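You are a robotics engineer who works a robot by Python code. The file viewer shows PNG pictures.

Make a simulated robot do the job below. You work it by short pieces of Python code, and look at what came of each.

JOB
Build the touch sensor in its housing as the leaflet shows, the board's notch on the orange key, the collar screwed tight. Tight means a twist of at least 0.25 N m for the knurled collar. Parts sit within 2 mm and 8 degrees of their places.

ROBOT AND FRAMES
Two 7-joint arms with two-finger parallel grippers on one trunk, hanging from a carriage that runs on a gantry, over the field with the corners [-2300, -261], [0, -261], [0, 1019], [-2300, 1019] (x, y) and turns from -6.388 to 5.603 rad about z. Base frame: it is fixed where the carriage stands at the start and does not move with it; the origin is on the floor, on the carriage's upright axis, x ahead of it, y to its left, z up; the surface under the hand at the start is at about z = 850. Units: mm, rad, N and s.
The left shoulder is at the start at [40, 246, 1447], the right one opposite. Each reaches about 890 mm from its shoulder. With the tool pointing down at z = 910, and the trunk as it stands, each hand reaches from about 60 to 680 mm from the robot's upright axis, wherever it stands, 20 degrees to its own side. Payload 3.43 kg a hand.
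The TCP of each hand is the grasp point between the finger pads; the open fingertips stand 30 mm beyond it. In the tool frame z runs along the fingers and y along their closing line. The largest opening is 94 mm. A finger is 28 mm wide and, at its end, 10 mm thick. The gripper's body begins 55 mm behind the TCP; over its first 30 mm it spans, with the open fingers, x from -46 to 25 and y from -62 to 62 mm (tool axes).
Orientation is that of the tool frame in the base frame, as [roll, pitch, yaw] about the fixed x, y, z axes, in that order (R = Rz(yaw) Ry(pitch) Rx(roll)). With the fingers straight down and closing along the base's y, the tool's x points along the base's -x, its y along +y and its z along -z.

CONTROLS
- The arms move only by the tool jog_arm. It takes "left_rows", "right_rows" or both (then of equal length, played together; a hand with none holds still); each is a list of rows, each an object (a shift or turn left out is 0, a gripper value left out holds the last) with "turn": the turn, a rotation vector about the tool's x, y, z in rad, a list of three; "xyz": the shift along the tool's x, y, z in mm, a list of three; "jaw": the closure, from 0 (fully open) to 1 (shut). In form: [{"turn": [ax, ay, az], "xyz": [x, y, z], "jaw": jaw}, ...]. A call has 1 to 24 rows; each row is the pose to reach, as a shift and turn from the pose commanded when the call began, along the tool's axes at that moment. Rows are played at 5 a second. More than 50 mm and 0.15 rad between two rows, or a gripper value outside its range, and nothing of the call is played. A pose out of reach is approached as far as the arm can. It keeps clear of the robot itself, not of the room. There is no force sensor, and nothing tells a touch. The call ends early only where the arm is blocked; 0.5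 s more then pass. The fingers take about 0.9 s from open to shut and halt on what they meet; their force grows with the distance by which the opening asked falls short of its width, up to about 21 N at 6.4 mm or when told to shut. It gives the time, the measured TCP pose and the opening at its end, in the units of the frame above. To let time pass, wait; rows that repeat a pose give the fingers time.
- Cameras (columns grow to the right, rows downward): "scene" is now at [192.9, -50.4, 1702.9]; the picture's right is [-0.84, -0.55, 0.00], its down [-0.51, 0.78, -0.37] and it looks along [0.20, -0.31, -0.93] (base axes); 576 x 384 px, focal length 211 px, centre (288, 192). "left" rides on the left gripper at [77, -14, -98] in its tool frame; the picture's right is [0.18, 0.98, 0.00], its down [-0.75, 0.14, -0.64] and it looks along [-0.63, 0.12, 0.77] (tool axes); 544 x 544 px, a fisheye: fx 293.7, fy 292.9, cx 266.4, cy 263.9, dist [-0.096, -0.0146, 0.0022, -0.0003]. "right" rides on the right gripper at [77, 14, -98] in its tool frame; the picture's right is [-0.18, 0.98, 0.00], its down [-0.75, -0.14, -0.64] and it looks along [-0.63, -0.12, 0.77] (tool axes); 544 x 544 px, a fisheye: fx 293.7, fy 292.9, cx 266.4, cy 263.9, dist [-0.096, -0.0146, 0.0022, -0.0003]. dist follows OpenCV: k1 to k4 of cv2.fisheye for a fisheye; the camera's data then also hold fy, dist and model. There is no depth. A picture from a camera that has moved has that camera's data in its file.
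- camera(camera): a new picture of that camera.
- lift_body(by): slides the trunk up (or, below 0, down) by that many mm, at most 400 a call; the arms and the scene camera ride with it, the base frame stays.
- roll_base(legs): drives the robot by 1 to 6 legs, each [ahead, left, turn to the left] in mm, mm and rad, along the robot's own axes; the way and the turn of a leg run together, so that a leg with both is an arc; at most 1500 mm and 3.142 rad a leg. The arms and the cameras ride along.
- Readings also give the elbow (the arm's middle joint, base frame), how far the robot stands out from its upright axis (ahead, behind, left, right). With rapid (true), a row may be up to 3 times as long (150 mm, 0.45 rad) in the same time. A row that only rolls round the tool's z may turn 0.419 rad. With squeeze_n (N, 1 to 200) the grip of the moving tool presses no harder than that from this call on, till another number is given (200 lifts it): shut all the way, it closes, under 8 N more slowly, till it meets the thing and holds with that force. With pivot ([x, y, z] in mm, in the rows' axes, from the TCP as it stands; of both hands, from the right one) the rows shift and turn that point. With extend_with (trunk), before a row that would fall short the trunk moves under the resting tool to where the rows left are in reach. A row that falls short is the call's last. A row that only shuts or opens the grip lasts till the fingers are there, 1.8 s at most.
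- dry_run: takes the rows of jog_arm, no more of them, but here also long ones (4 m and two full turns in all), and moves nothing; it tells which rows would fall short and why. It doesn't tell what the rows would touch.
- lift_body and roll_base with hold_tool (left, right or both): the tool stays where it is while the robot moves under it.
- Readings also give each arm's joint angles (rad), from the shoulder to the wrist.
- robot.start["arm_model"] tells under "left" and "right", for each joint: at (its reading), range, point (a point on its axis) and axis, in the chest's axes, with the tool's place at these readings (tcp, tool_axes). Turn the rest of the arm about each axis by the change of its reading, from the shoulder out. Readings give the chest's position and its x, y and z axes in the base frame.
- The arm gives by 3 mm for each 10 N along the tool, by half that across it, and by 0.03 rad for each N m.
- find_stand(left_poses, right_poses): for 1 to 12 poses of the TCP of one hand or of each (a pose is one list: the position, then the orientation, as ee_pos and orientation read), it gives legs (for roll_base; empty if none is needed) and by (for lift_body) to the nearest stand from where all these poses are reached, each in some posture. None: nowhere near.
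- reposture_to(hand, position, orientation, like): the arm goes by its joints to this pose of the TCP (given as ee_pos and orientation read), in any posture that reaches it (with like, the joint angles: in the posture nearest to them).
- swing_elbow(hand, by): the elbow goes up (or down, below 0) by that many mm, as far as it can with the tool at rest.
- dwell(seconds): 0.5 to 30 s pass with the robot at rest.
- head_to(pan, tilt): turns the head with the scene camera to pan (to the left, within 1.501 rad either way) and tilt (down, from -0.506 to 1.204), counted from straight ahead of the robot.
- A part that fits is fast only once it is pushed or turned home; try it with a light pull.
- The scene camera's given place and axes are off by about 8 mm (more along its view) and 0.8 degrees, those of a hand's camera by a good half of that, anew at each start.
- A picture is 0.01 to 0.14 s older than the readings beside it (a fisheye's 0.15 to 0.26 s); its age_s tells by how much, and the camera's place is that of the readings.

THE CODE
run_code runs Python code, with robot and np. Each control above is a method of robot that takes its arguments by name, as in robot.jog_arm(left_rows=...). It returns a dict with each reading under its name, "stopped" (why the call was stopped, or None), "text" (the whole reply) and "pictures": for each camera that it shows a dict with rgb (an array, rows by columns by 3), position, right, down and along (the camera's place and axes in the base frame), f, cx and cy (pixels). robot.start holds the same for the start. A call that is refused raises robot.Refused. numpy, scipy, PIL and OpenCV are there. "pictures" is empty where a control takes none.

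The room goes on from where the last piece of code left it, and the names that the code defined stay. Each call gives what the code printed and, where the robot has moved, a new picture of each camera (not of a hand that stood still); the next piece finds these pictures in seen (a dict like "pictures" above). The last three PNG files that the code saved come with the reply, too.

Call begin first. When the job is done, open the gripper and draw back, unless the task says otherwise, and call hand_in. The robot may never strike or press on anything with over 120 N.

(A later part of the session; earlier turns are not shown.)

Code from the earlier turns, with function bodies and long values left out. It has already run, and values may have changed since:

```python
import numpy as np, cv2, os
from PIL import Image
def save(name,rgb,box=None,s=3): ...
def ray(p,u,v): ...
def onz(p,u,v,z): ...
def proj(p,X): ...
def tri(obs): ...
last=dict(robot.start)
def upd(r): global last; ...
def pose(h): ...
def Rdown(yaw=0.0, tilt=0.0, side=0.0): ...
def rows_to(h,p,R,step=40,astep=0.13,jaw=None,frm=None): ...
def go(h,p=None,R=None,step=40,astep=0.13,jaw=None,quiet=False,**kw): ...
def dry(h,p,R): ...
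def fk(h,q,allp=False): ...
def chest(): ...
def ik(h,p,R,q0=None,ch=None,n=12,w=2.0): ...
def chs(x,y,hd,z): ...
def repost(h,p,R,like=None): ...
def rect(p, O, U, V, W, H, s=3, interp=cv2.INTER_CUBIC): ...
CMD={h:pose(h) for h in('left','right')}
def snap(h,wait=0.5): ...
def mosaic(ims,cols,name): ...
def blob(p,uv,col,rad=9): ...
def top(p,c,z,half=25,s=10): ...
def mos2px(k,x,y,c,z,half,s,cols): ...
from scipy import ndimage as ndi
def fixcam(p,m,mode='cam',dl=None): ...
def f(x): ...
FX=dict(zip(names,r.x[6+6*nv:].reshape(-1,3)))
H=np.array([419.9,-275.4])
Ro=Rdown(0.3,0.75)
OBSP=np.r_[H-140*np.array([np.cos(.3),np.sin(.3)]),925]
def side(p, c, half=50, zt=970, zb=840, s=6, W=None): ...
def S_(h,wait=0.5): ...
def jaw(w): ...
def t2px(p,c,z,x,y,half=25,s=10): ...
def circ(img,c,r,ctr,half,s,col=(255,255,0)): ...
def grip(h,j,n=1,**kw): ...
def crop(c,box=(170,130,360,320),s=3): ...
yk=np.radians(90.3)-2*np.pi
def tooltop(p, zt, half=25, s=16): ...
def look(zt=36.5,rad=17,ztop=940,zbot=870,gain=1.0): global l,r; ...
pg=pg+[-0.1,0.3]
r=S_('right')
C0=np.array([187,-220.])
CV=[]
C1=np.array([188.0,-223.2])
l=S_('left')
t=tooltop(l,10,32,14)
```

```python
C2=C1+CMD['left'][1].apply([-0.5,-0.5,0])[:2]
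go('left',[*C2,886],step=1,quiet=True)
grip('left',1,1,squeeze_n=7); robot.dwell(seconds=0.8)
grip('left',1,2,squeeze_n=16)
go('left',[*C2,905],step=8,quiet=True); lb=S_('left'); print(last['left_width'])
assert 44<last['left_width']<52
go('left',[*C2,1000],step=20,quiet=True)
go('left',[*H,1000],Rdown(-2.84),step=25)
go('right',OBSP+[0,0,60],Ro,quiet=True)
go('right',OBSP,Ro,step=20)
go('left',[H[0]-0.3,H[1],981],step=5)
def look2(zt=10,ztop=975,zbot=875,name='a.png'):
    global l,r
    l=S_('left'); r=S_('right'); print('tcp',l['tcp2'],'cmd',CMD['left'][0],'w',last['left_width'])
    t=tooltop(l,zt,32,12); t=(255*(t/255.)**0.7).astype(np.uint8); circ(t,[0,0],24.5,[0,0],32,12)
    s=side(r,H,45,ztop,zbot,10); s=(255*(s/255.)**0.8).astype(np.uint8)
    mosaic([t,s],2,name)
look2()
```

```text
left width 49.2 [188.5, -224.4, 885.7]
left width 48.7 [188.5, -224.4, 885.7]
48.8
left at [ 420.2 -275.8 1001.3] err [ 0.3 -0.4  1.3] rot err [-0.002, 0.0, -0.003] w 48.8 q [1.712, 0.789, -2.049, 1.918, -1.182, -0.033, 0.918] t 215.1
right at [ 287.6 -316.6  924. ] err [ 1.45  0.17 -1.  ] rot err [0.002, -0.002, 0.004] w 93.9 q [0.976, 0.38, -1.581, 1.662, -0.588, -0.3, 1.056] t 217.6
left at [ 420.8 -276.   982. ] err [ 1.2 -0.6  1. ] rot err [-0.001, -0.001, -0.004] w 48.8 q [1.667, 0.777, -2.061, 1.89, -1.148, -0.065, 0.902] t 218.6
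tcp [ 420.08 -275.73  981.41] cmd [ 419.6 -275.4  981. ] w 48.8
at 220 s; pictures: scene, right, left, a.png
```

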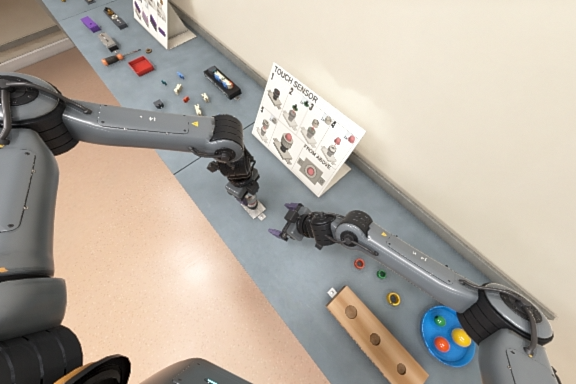

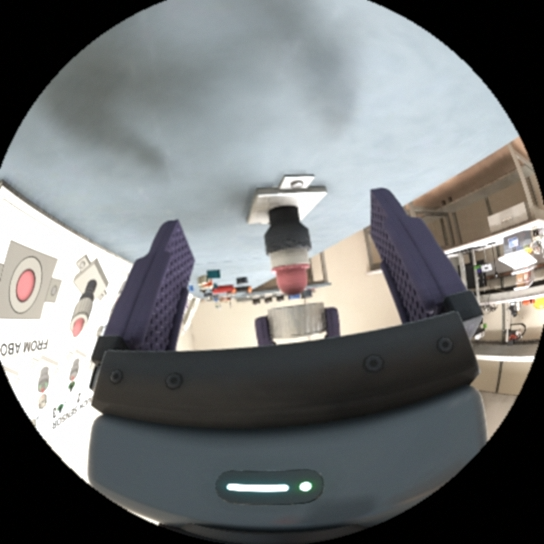

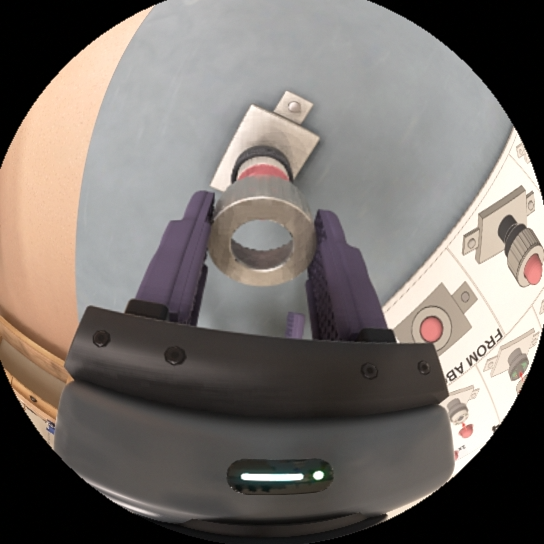

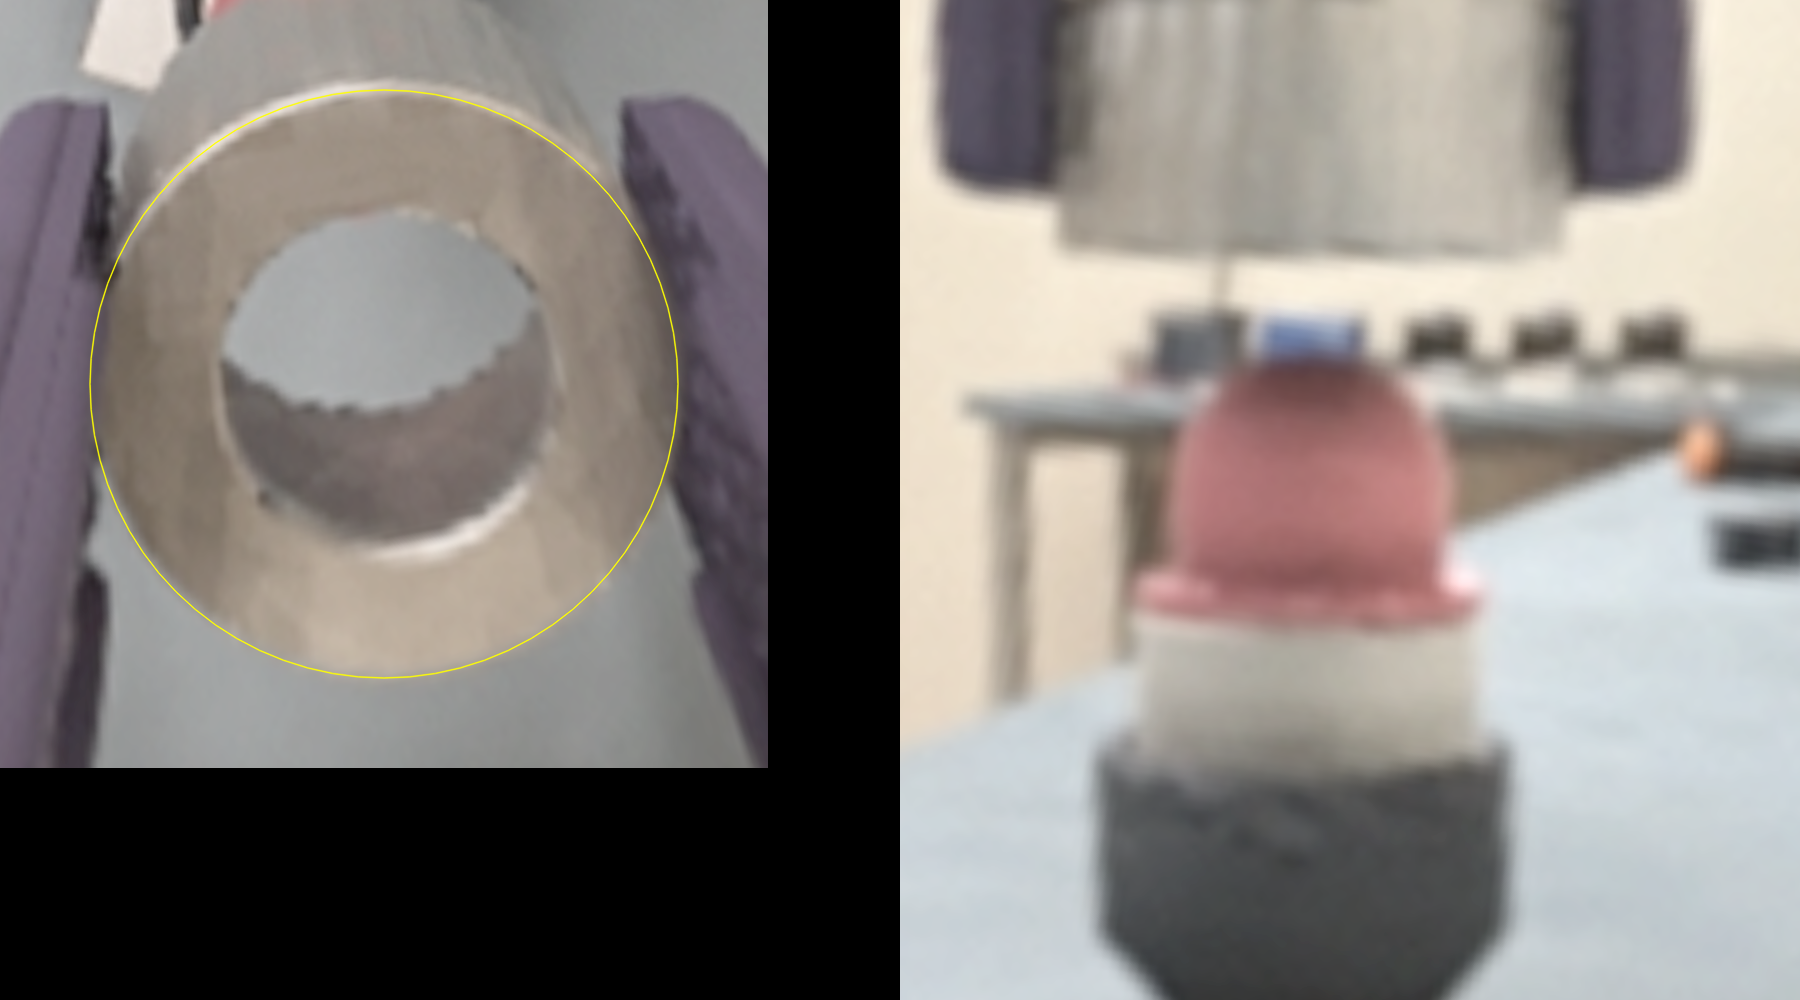

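```python
ims=[];LL=[]
for yaw in(-4.41,-2.84,-1.27):
    go('left',[H[0]-0.3,H[1],981],Rdown(yaw),astep=0.3 if False else 0.14)
    l=S_('left'); r=S_('right'); LL.append(l); print(l['tcp2'])
    ims.append(side(r,H,40,975,885,8))
mosaic(ims,3,'a.png')
ims=[]
for l in LL:
    t=top(l,H,854.6,65,4.5)
    for n in('sL','sR'): circ(t,FX[n],3.5,H,65,4.5)
    ims.append(t)
mosaic(ims,3,'b.png')
```

```text
left at [ 419.6 -275.1  980.1] err [ 0.   0.3 -0.9] rot err [0.0, -0.001, -0.001] w 48.8 q [1.754, 0.742, -2.18, 1.906, -1.072, -0.026, -0.635] t 222.4
[ 419.11 -274.93  980.3 ]
left at [ 420.8 -276.7  980.6] err [ 1.2 -1.3 -0.4] rot err [-0.003, -0.003, 0.0] w 48.8 q [1.644, 0.787, -2.03, 1.888, -1.164, -0.079, 0.895] t 226.4
[ 418.95 -276.35  981.32]
left at [ 418.7 -276.8  981.5] err [-0.9 -1.4  0.5] rot err [-0.0, 0.002, -0.002] w 48.8 q [1.501, 0.824, -1.833, 1.869, -1.283, -0.136, 2.424] t 230.2
[ 419.32 -275.86  980.7 ]
at 231 s; pictures: scene, left, a.png, b.png
```

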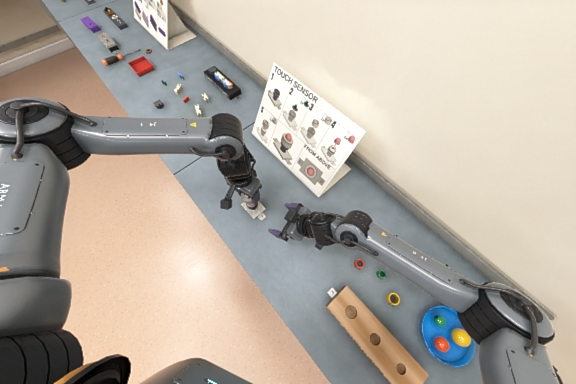

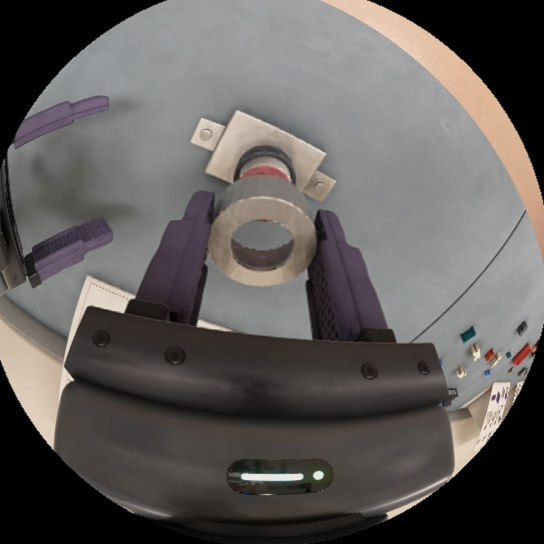

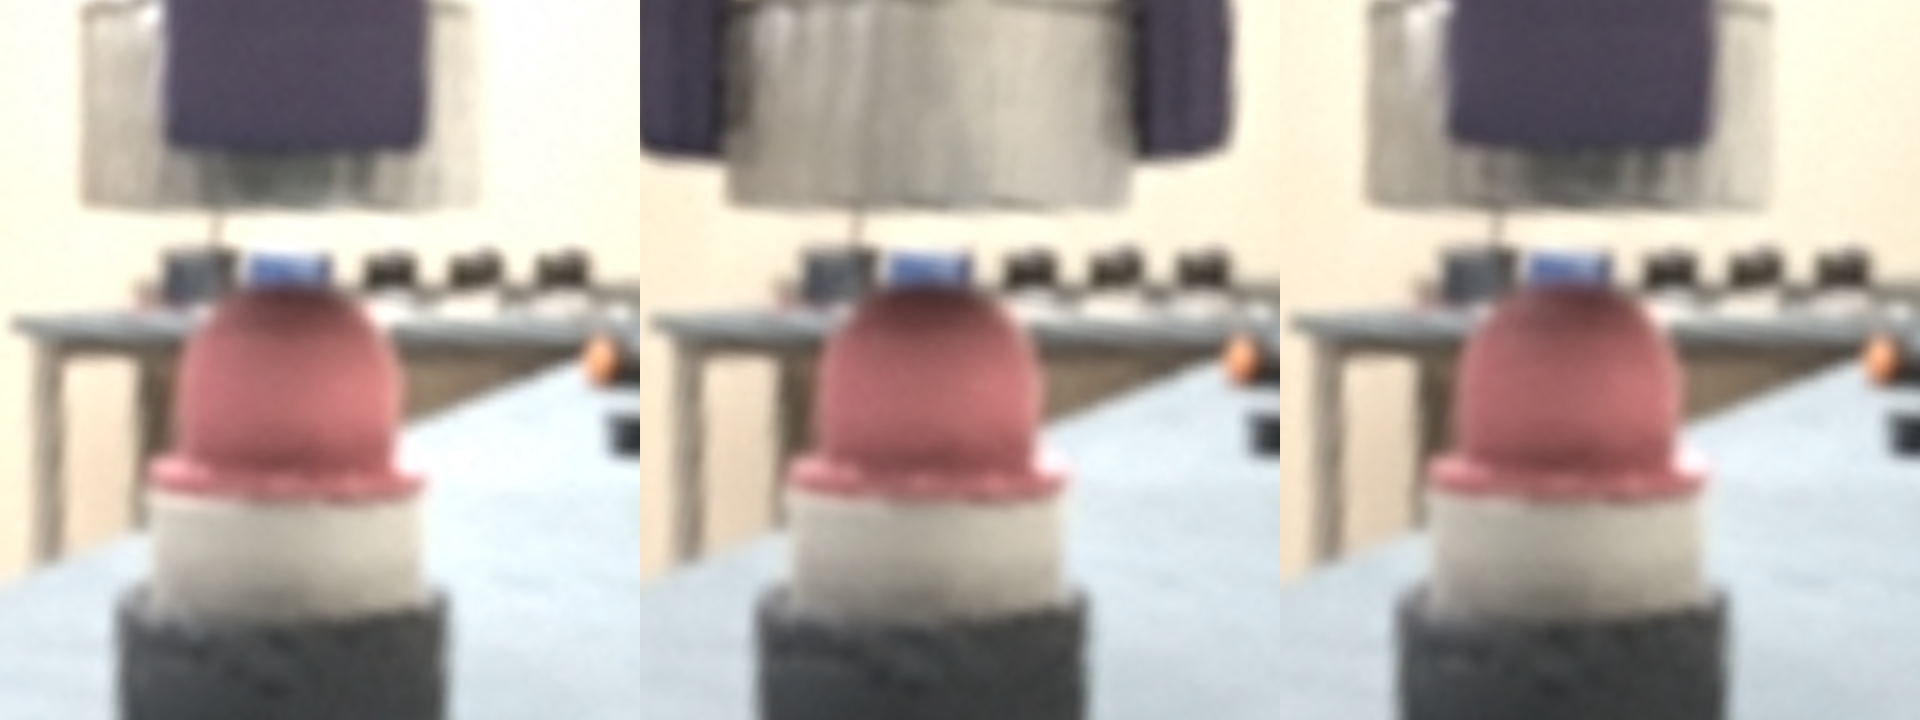

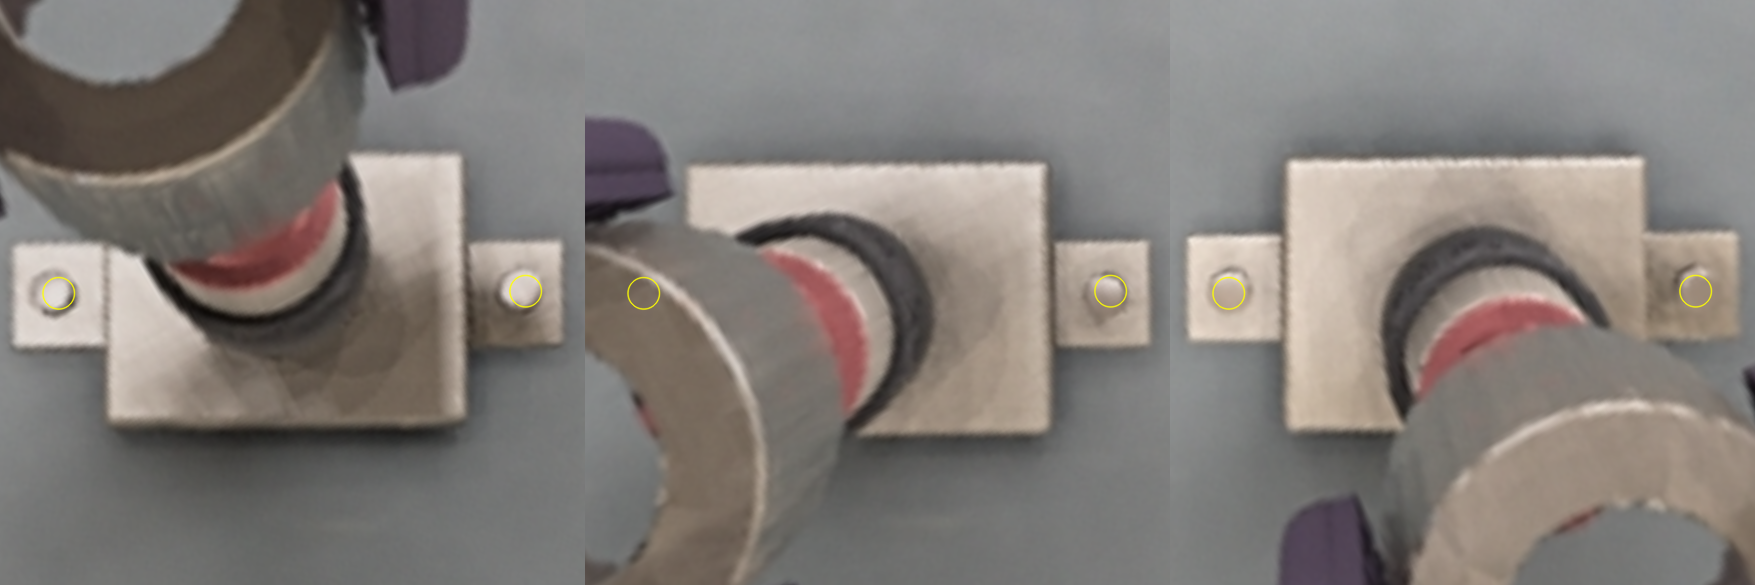

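```python
pc=np.array([H[0]-0.3,H[1]+0.3])
go('left',[*pc,953],step=4)
look2(10,955,865)
```

```text
left at [ 420.7 -275.6  954.4] err [ 1.1 -0.5  1.4] rot err [-0.0, 0.002, -0.002] w 48.8 q [1.468, 0.805, -1.876, 1.829, -1.22, -0.162, 2.398] t 233.0
tcp [ 419.91 -275.38  954.2 ] cmd [ 419.6 -275.1  953. ] w 48.8
at 234 s; pictures: scene, left, a.png
```

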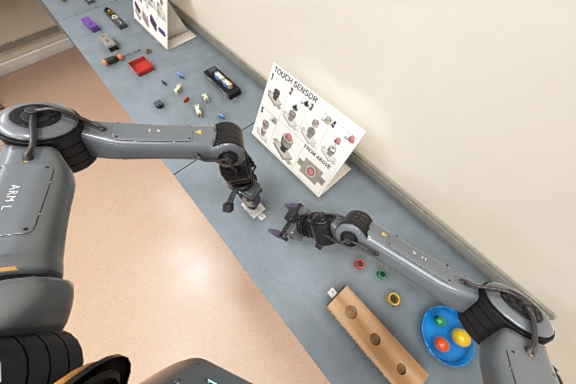

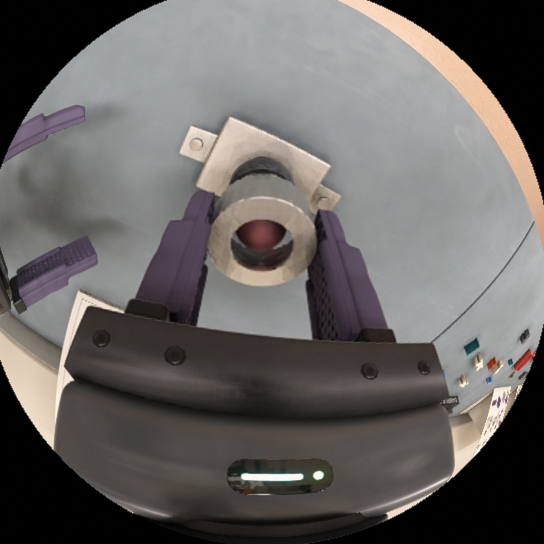

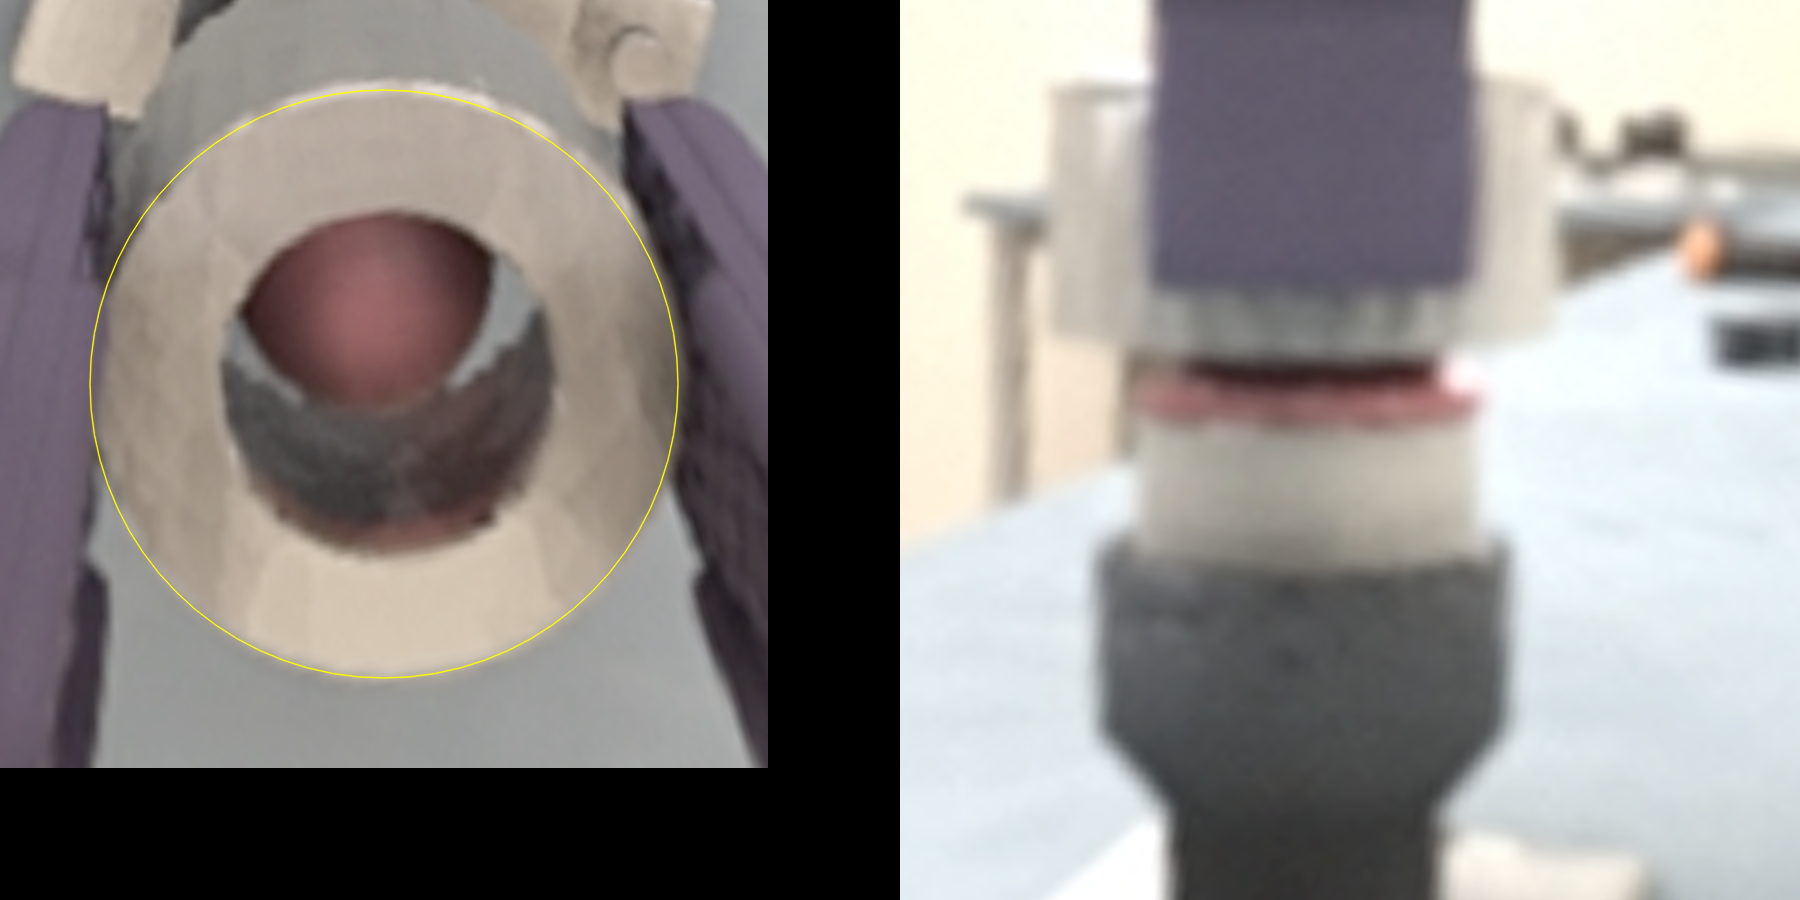

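```python
go('left',[*pc,936.5],step=2)
look2(10,955,865)
```

```text
left at [ 420.1 -275.   936.9] err [0.5 0.1 0.4] rot err [-0.0, 0.002, -0.002] w 48.8 q [1.436, 0.794, -1.885, 1.799, -1.189, -0.182, 2.375] t 236.3
tcp [ 419.62 -275.29  936.65] cmd [ 419.6 -275.1  936.5] w 48.8
at 237 s; pictures: scene, left, a.png
```

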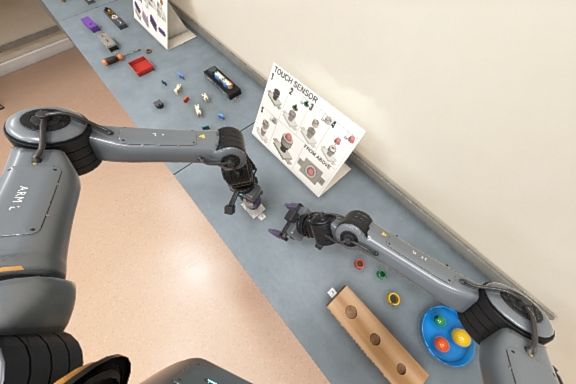

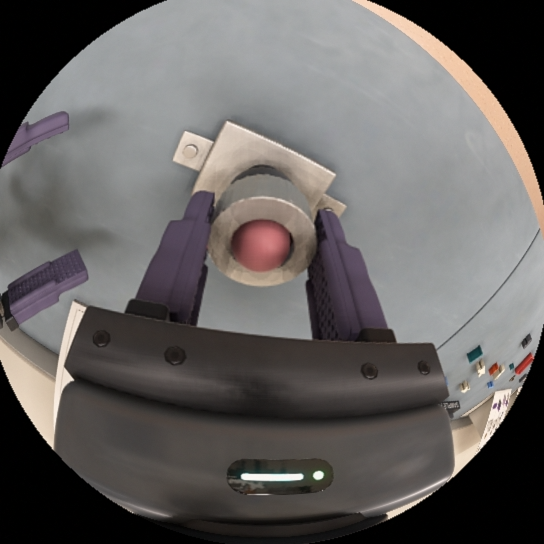

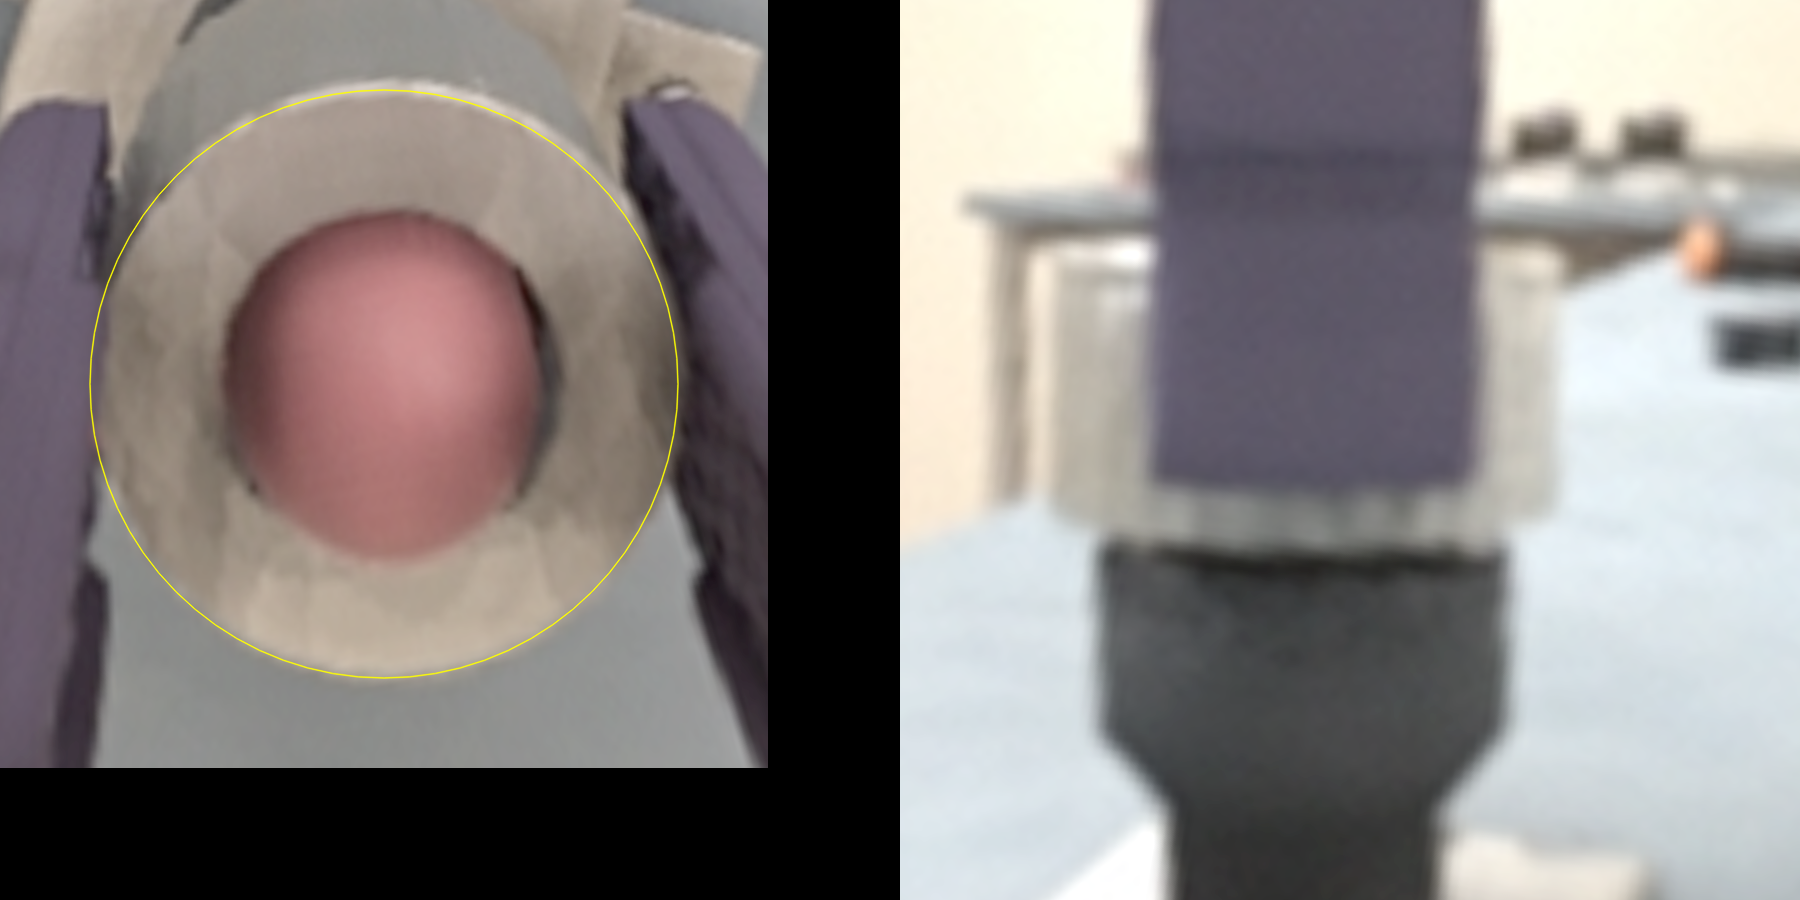

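```python
go('left',[*pc,936.5],Rdown(-0.75),quiet=True)
ims=[]
def sv(): 
    global r
    r=S_('right'); s=side(r,H,35,945,875,8); return (255*(s/255.)**0.9).astype(np.uint8)
for z in (936.5,934,932.5,931):
    go('left',[*pc,z],step=0.75); ims.append(sv())
mosaic(ims,4,'a.png')
```

```text
left at [ 419.7 -275.7  936.6] err [ 0.1 -0.6  0.1] rot err [-0.001, 0.001, 0.0] w 48.8 q [1.393, 0.799, -1.827, 1.791, -1.218, -0.202, 2.882] t 238.7
left at [ 418.7 -275.   933.6] err [-0.9  0.1 -0.4] rot err [-0.001, 0.003, -0.003] w 48.8 q [1.388, 0.798, -1.829, 1.785, -1.213, -0.206, 2.878] t 240.2
left at [ 420.  -275.9  930.9] err [ 0.4 -0.8 -1.6] rot err [-0.001, 0.003, -0.003] w 48.8 q [1.384, 0.796, -1.831, 1.782, -1.21, -0.208, 2.875] t 241.5
left at [ 419.4 -276.6  931.5] err [-0.2 -1.5  0.5] rot err [0.0, 0.001, -0.003] w 48.8 q [1.382, 0.794, -1.831, 1.78, -1.208, -0.209, 2.875] t 242.6
at 243 s; pictures: scene, left
```

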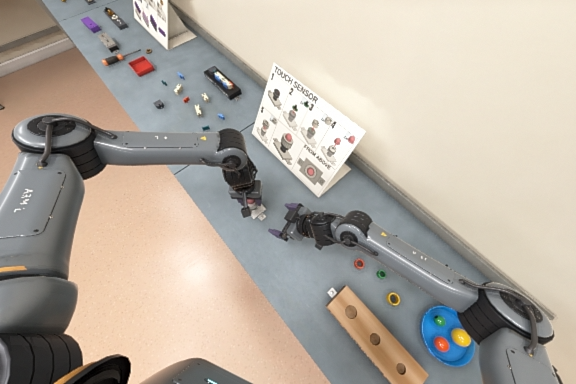

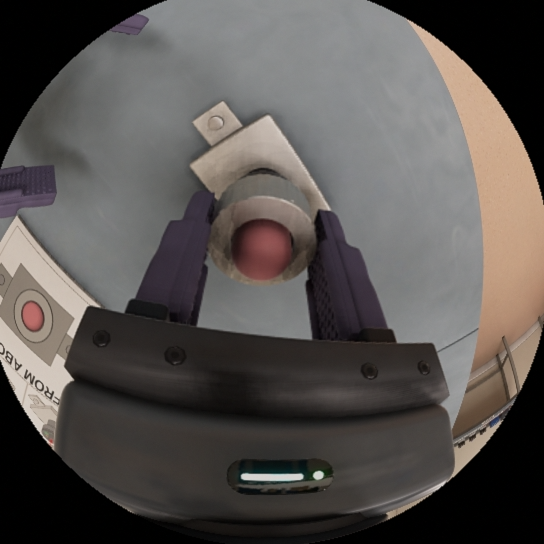

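```python
mosaic(ims,2,'b.png')
def edge(im,c0,c1,r0,r1):
    g=im[r0:r1,c0:c1].astype(float).mean((1,2)); d=-np.gradient(ndi.gaussian_filter1d(g,3)); k=d.argmax(); w=np.clip(d-d.max()*.5,0,None)*(np.abs(np.arange(len(d))-k)<12)
    return r0+(w*np.arange(len(d))).sum()/w.sum()
for im in ims: print(945-edge(im,260,370,300,520)/8)
```

```text
899.7242238730456
897.1626896054186
895.1651802570618
893.8022308231888
at 243 s; pictures: b.png
```

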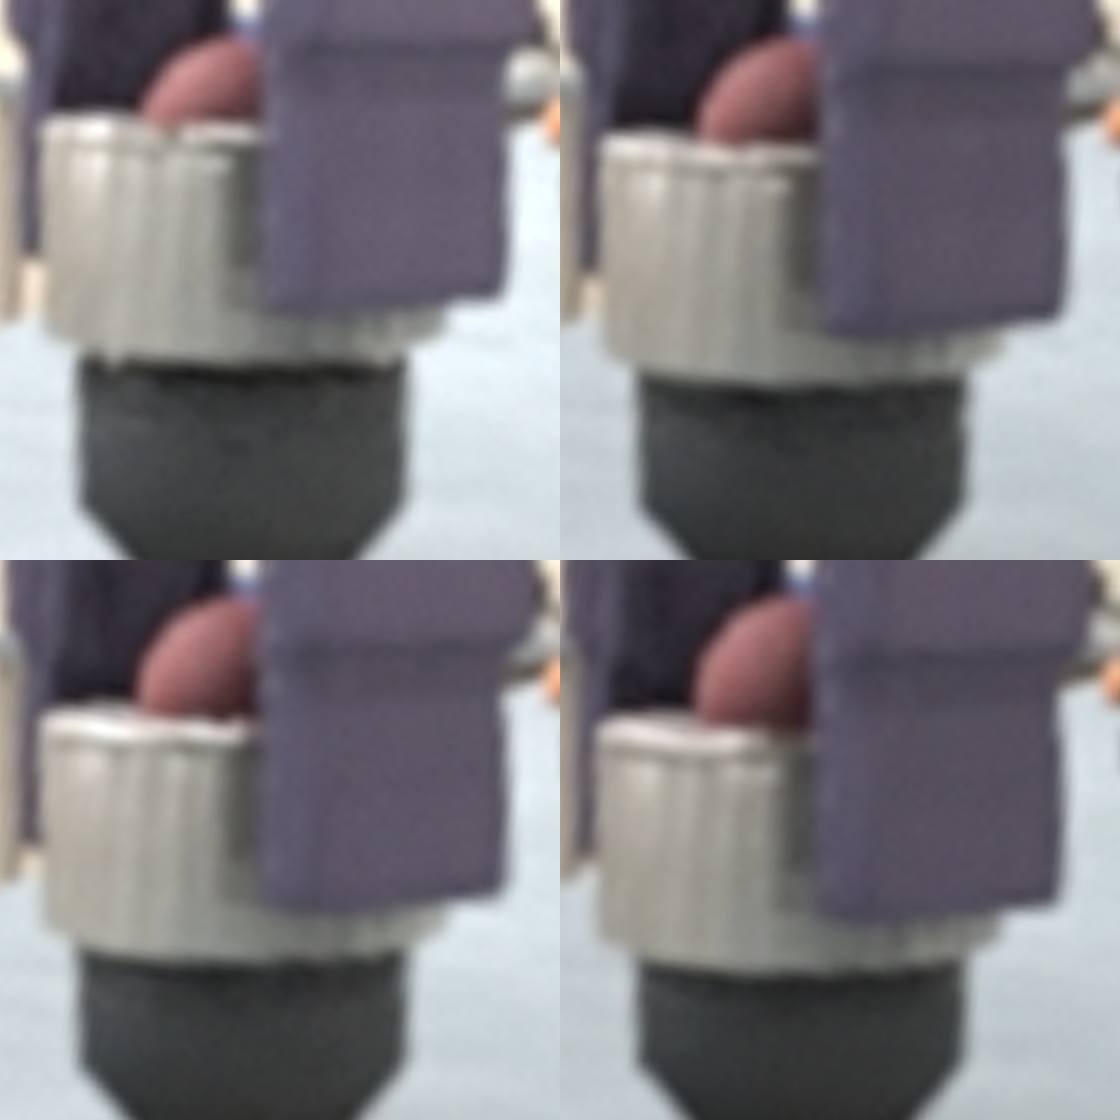

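```python
ims=[]
for z in (930,929):
    go('left',[*pc,z],step=0.5); ims.append(sv()); print(945-edge(ims[-1],200,300,300,520)/8, 945-edge(ims[-1],260,370,300,520)/8)
mosaic(ims,2,'a.png')
```

```text
left at [ 419.5 -276.6  931.5] err [-0.1 -1.5  1.5] rot err [0.0, 0.001, -0.003] w 48.8 q [1.382, 0.794, -1.831, 1.78, -1.208, -0.209, 2.875] t 243.6
893.3348116966052 893.5913080286988
left at [ 419.5 -276.6  931.5] err [-0.1 -1.5  2.5] rot err [0.0, 0.001, -0.003] w 48.8 q [1.382, 0.794, -1.831, 1.78, -1.208, -0.209, 2.875] t 244.6
893.7343183793114 894.0127371117484
at 245 s; pictures: scene, a.png
```

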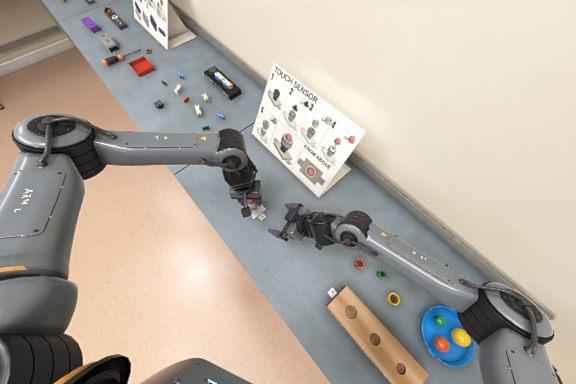

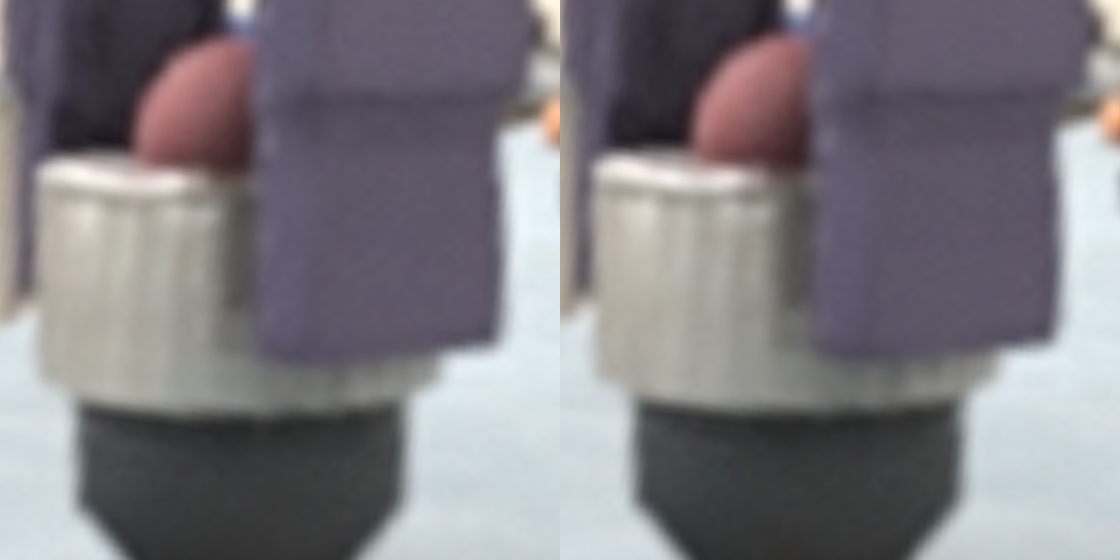

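```python
def hcol():
    # height of the collar's lower front edge, against the housing's shoulder in the same picture
    global r
    r=S_('right'); s=side(r,H,35,945,855,8); return s
YAW=-0.75
def turn(dy,dz=0,astep=0.12,**kw):
    global YAW
    n=int(np.ceil(abs(dy)/2.8))
    for i in range(n):
        YAW+=dy/n
        rr=go('left',CMD['left'][0]+[0,0,dz/n],Rdown(YAW),astep=astep,**kw)
    return rr
ims=[hcol()]; LS=[S_('left')]
for k in range(2):
    turn(-1.571,-0.4); ims.append(hcol()); LS.append(S_('left'))
mosaic(ims,3,'a.png')
mosaic([tooltop(l,10,32,9) for l in LS],3,'b.png')
```

```text
left at [ 419.6 -276.6  931. ] err [ 0.  -1.5  2.4] rot err [0.0, 0.0, 0.001] w 48.8 q [1.508, 0.763, -2.009, 1.798, -1.107, -0.148, 1.351] t 249.3
left at [ 419.  -275.5  930.6] err [-0.6 -0.4  2.4] rot err [0.005, -0.0, -0.002] w 48.9 q [1.609, 0.714, -2.168, 1.805, -1.007, -0.094, -0.18] t 253.4
at 254 s; pictures: scene, left, a.png, b.png
```

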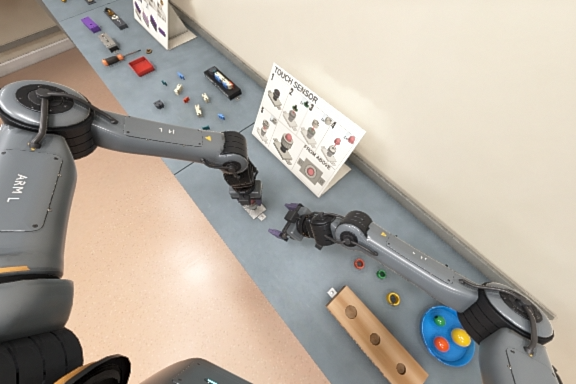

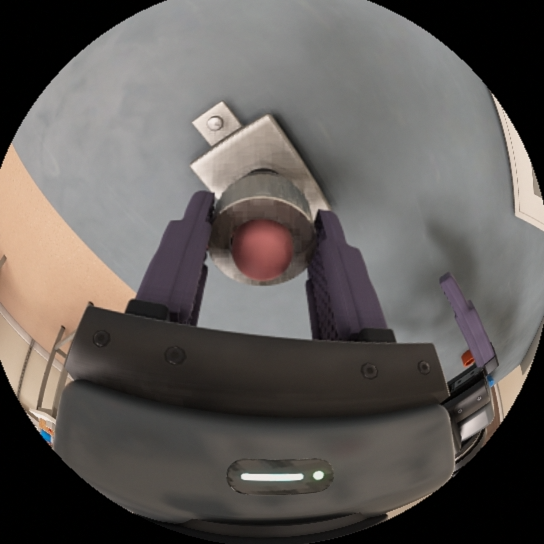

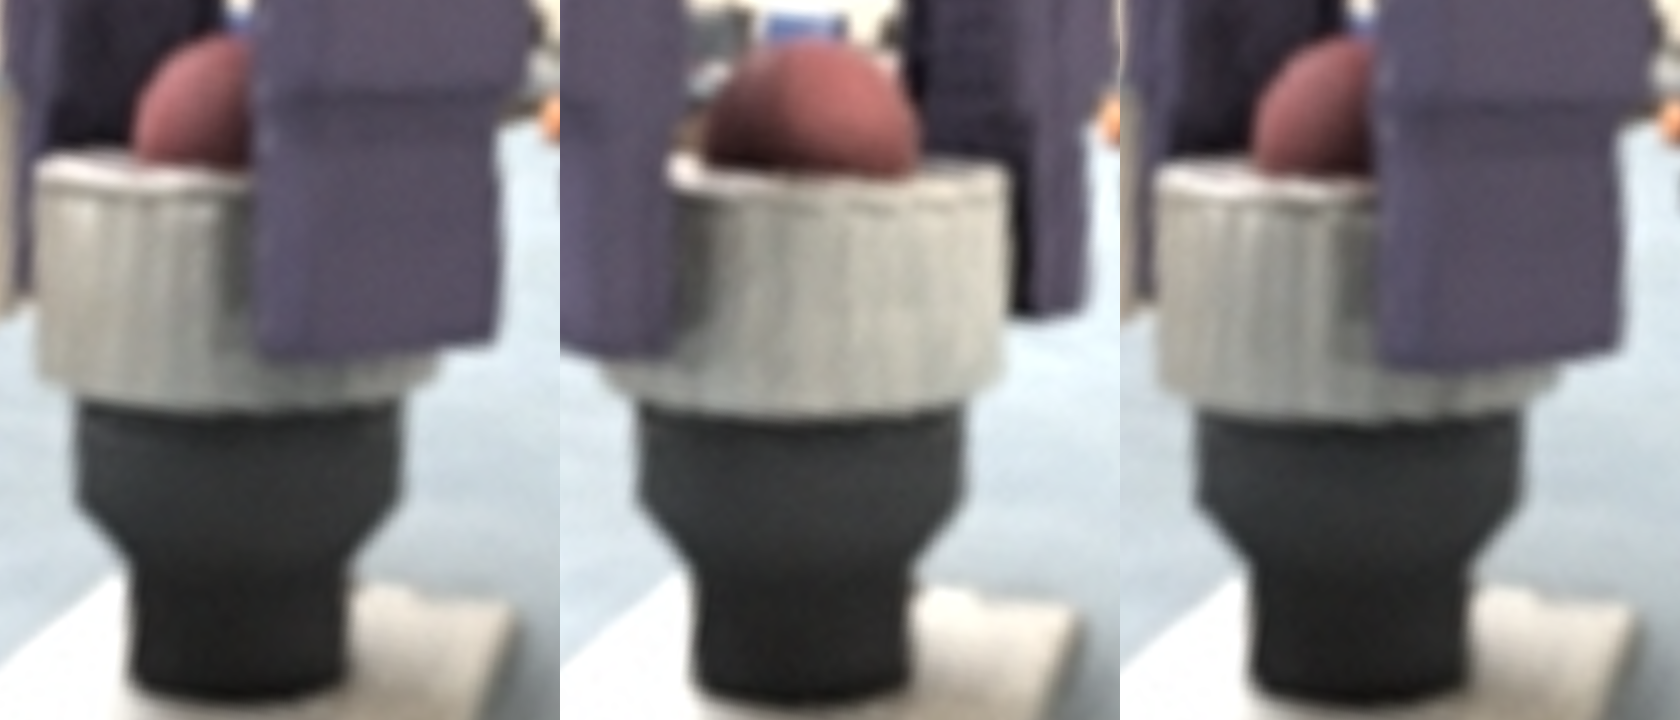

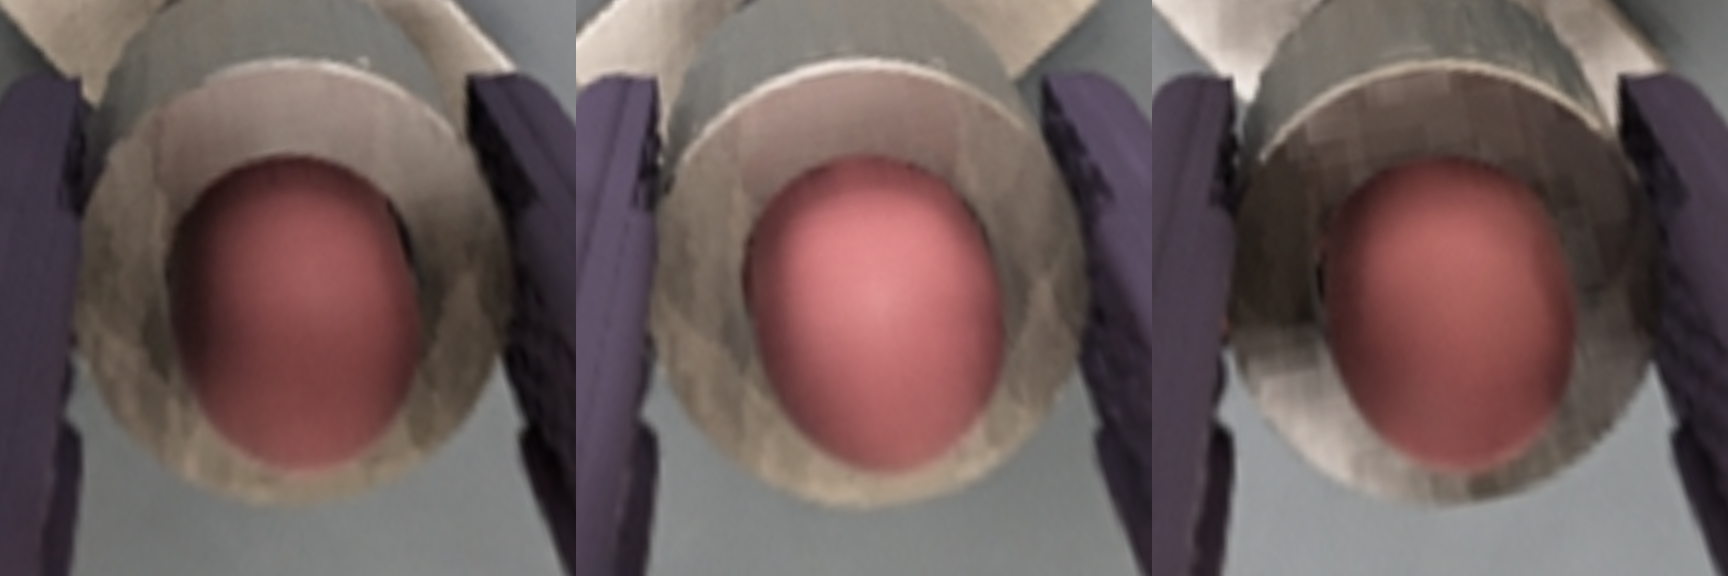

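```python
def hm(s):
    # collar lower edge minus foot of the housing, in mm of the side picture
    a=edge(s,200,300,330,520); g=s[650:715,200:290].astype(float).mean((1,2)); d=np.gradient(ndi.gaussian_filter1d(g,3)); w=np.clip(d-d.max()*.5,0,None); b=650+(w*np.arange(len(d))).sum()/w.sum()
    return round((b-a)/8,2)
print([hm(s) for s in ims])
ims=[]
for k in range(2):
    turn(-1.3,-0.3); ims.append(hcol()); LS.append(S_('left'))
print([hm(s) for s in ims],YAW)
mosaic(ims,3,'a.png')
```

```text
[np.float64(36.83), np.float64(36.27), np.float64(35.8)]
left at [ 419.3 -275.1  929.1] err [-0.3 -0.   1.2] rot err [-0.003, 0.001, -0.003] w 48.9 q [1.599, 0.724, -2.145, 1.808, -1.021, -0.103, -1.485] t 257.0
left at [ 419.1 -274.8  928.8] err [-0.5  0.3  1.2] rot err [0.003, 0.003, -0.003] w 48.9 q [1.648, 0.703, -2.211, 1.819, -0.983, -0.077, -2.759] t 260.5
[np.float64(35.38), np.float64(35.22)] -6.491999999999999
at 262 s; pictures: scene, left, a.png
```

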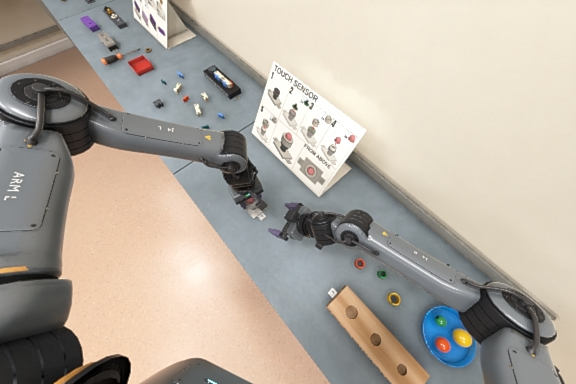

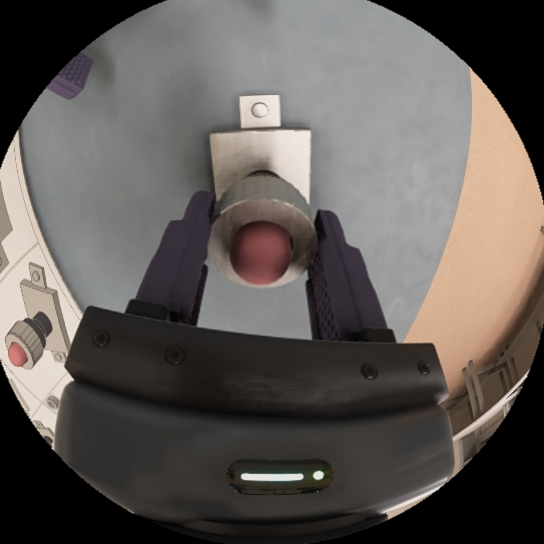

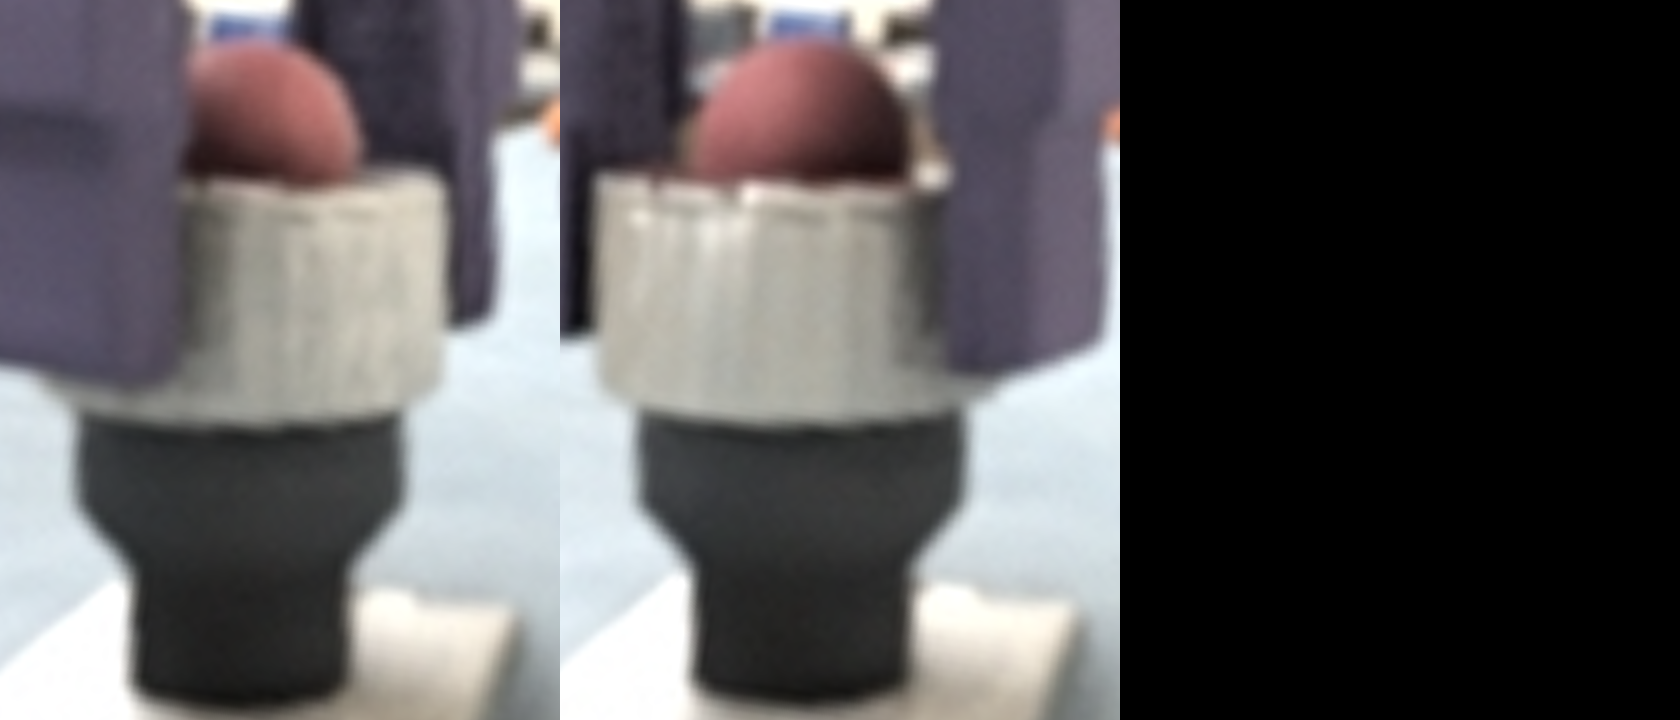

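```python
def yawerr():
    pm,Rm=pose('left'); return round(float((Rm*CMD['left'][1].inv()).as_rotvec()[2]),4)
def regrip(z,yaw=-0.75,sq=16):
    global YAW
    grip('left',jaw(68),3)
    go('left',[*pc,z],step=1,quiet=True)
    turn(yaw-YAW,0,astep=0.145,quiet=True)
    grip('left',1,1,squeeze_n=7); robot.dwell(seconds=0.6)
    grip('left',1,2,squeeze_n=sq)
go('left',[*pc,928.8],step=1,quiet=True)
regrip(928.8)
ims=[hcol()]; LS=[S_('left')]; print(hm(ims[-1]),yawerr())
for k in range(4):
    turn(-1.4,-0.42,quiet=True); ims.append(hcol()); LS.append(S_('left')); print(round(YAW,2),hm(ims[-1]),yawerr(),last['left_ee_pos'],last['left_width'])
    if yawerr()>0.012: break
mosaic(ims,3,'a.png')
mosaic([tooltop(l,10,32,9) for l in LS],3,'b.png')
```

```text
left width 67.7 [419.2, -274.6, 928.8]
left width 49.9 [419.5, -275.9, 927.7]
left width 49.3 [419.5, -275.9, 927.7]
35.13 -0.0026
-2.15 34.74 0.0064 [419.9, -275.9, 927.4] 49.3
-3.55 34.43 -0.0016 [420.6, -275.2, 928.5] 49.3
-4.95 34.15 0.0014 [420.2, -275.4, 928.2] 49.3
-6.35 33.73 -0.0018 [419.7, -274.9, 928.0] 49.3
at 292 s; pictures: scene, left, a.png, b.png
```

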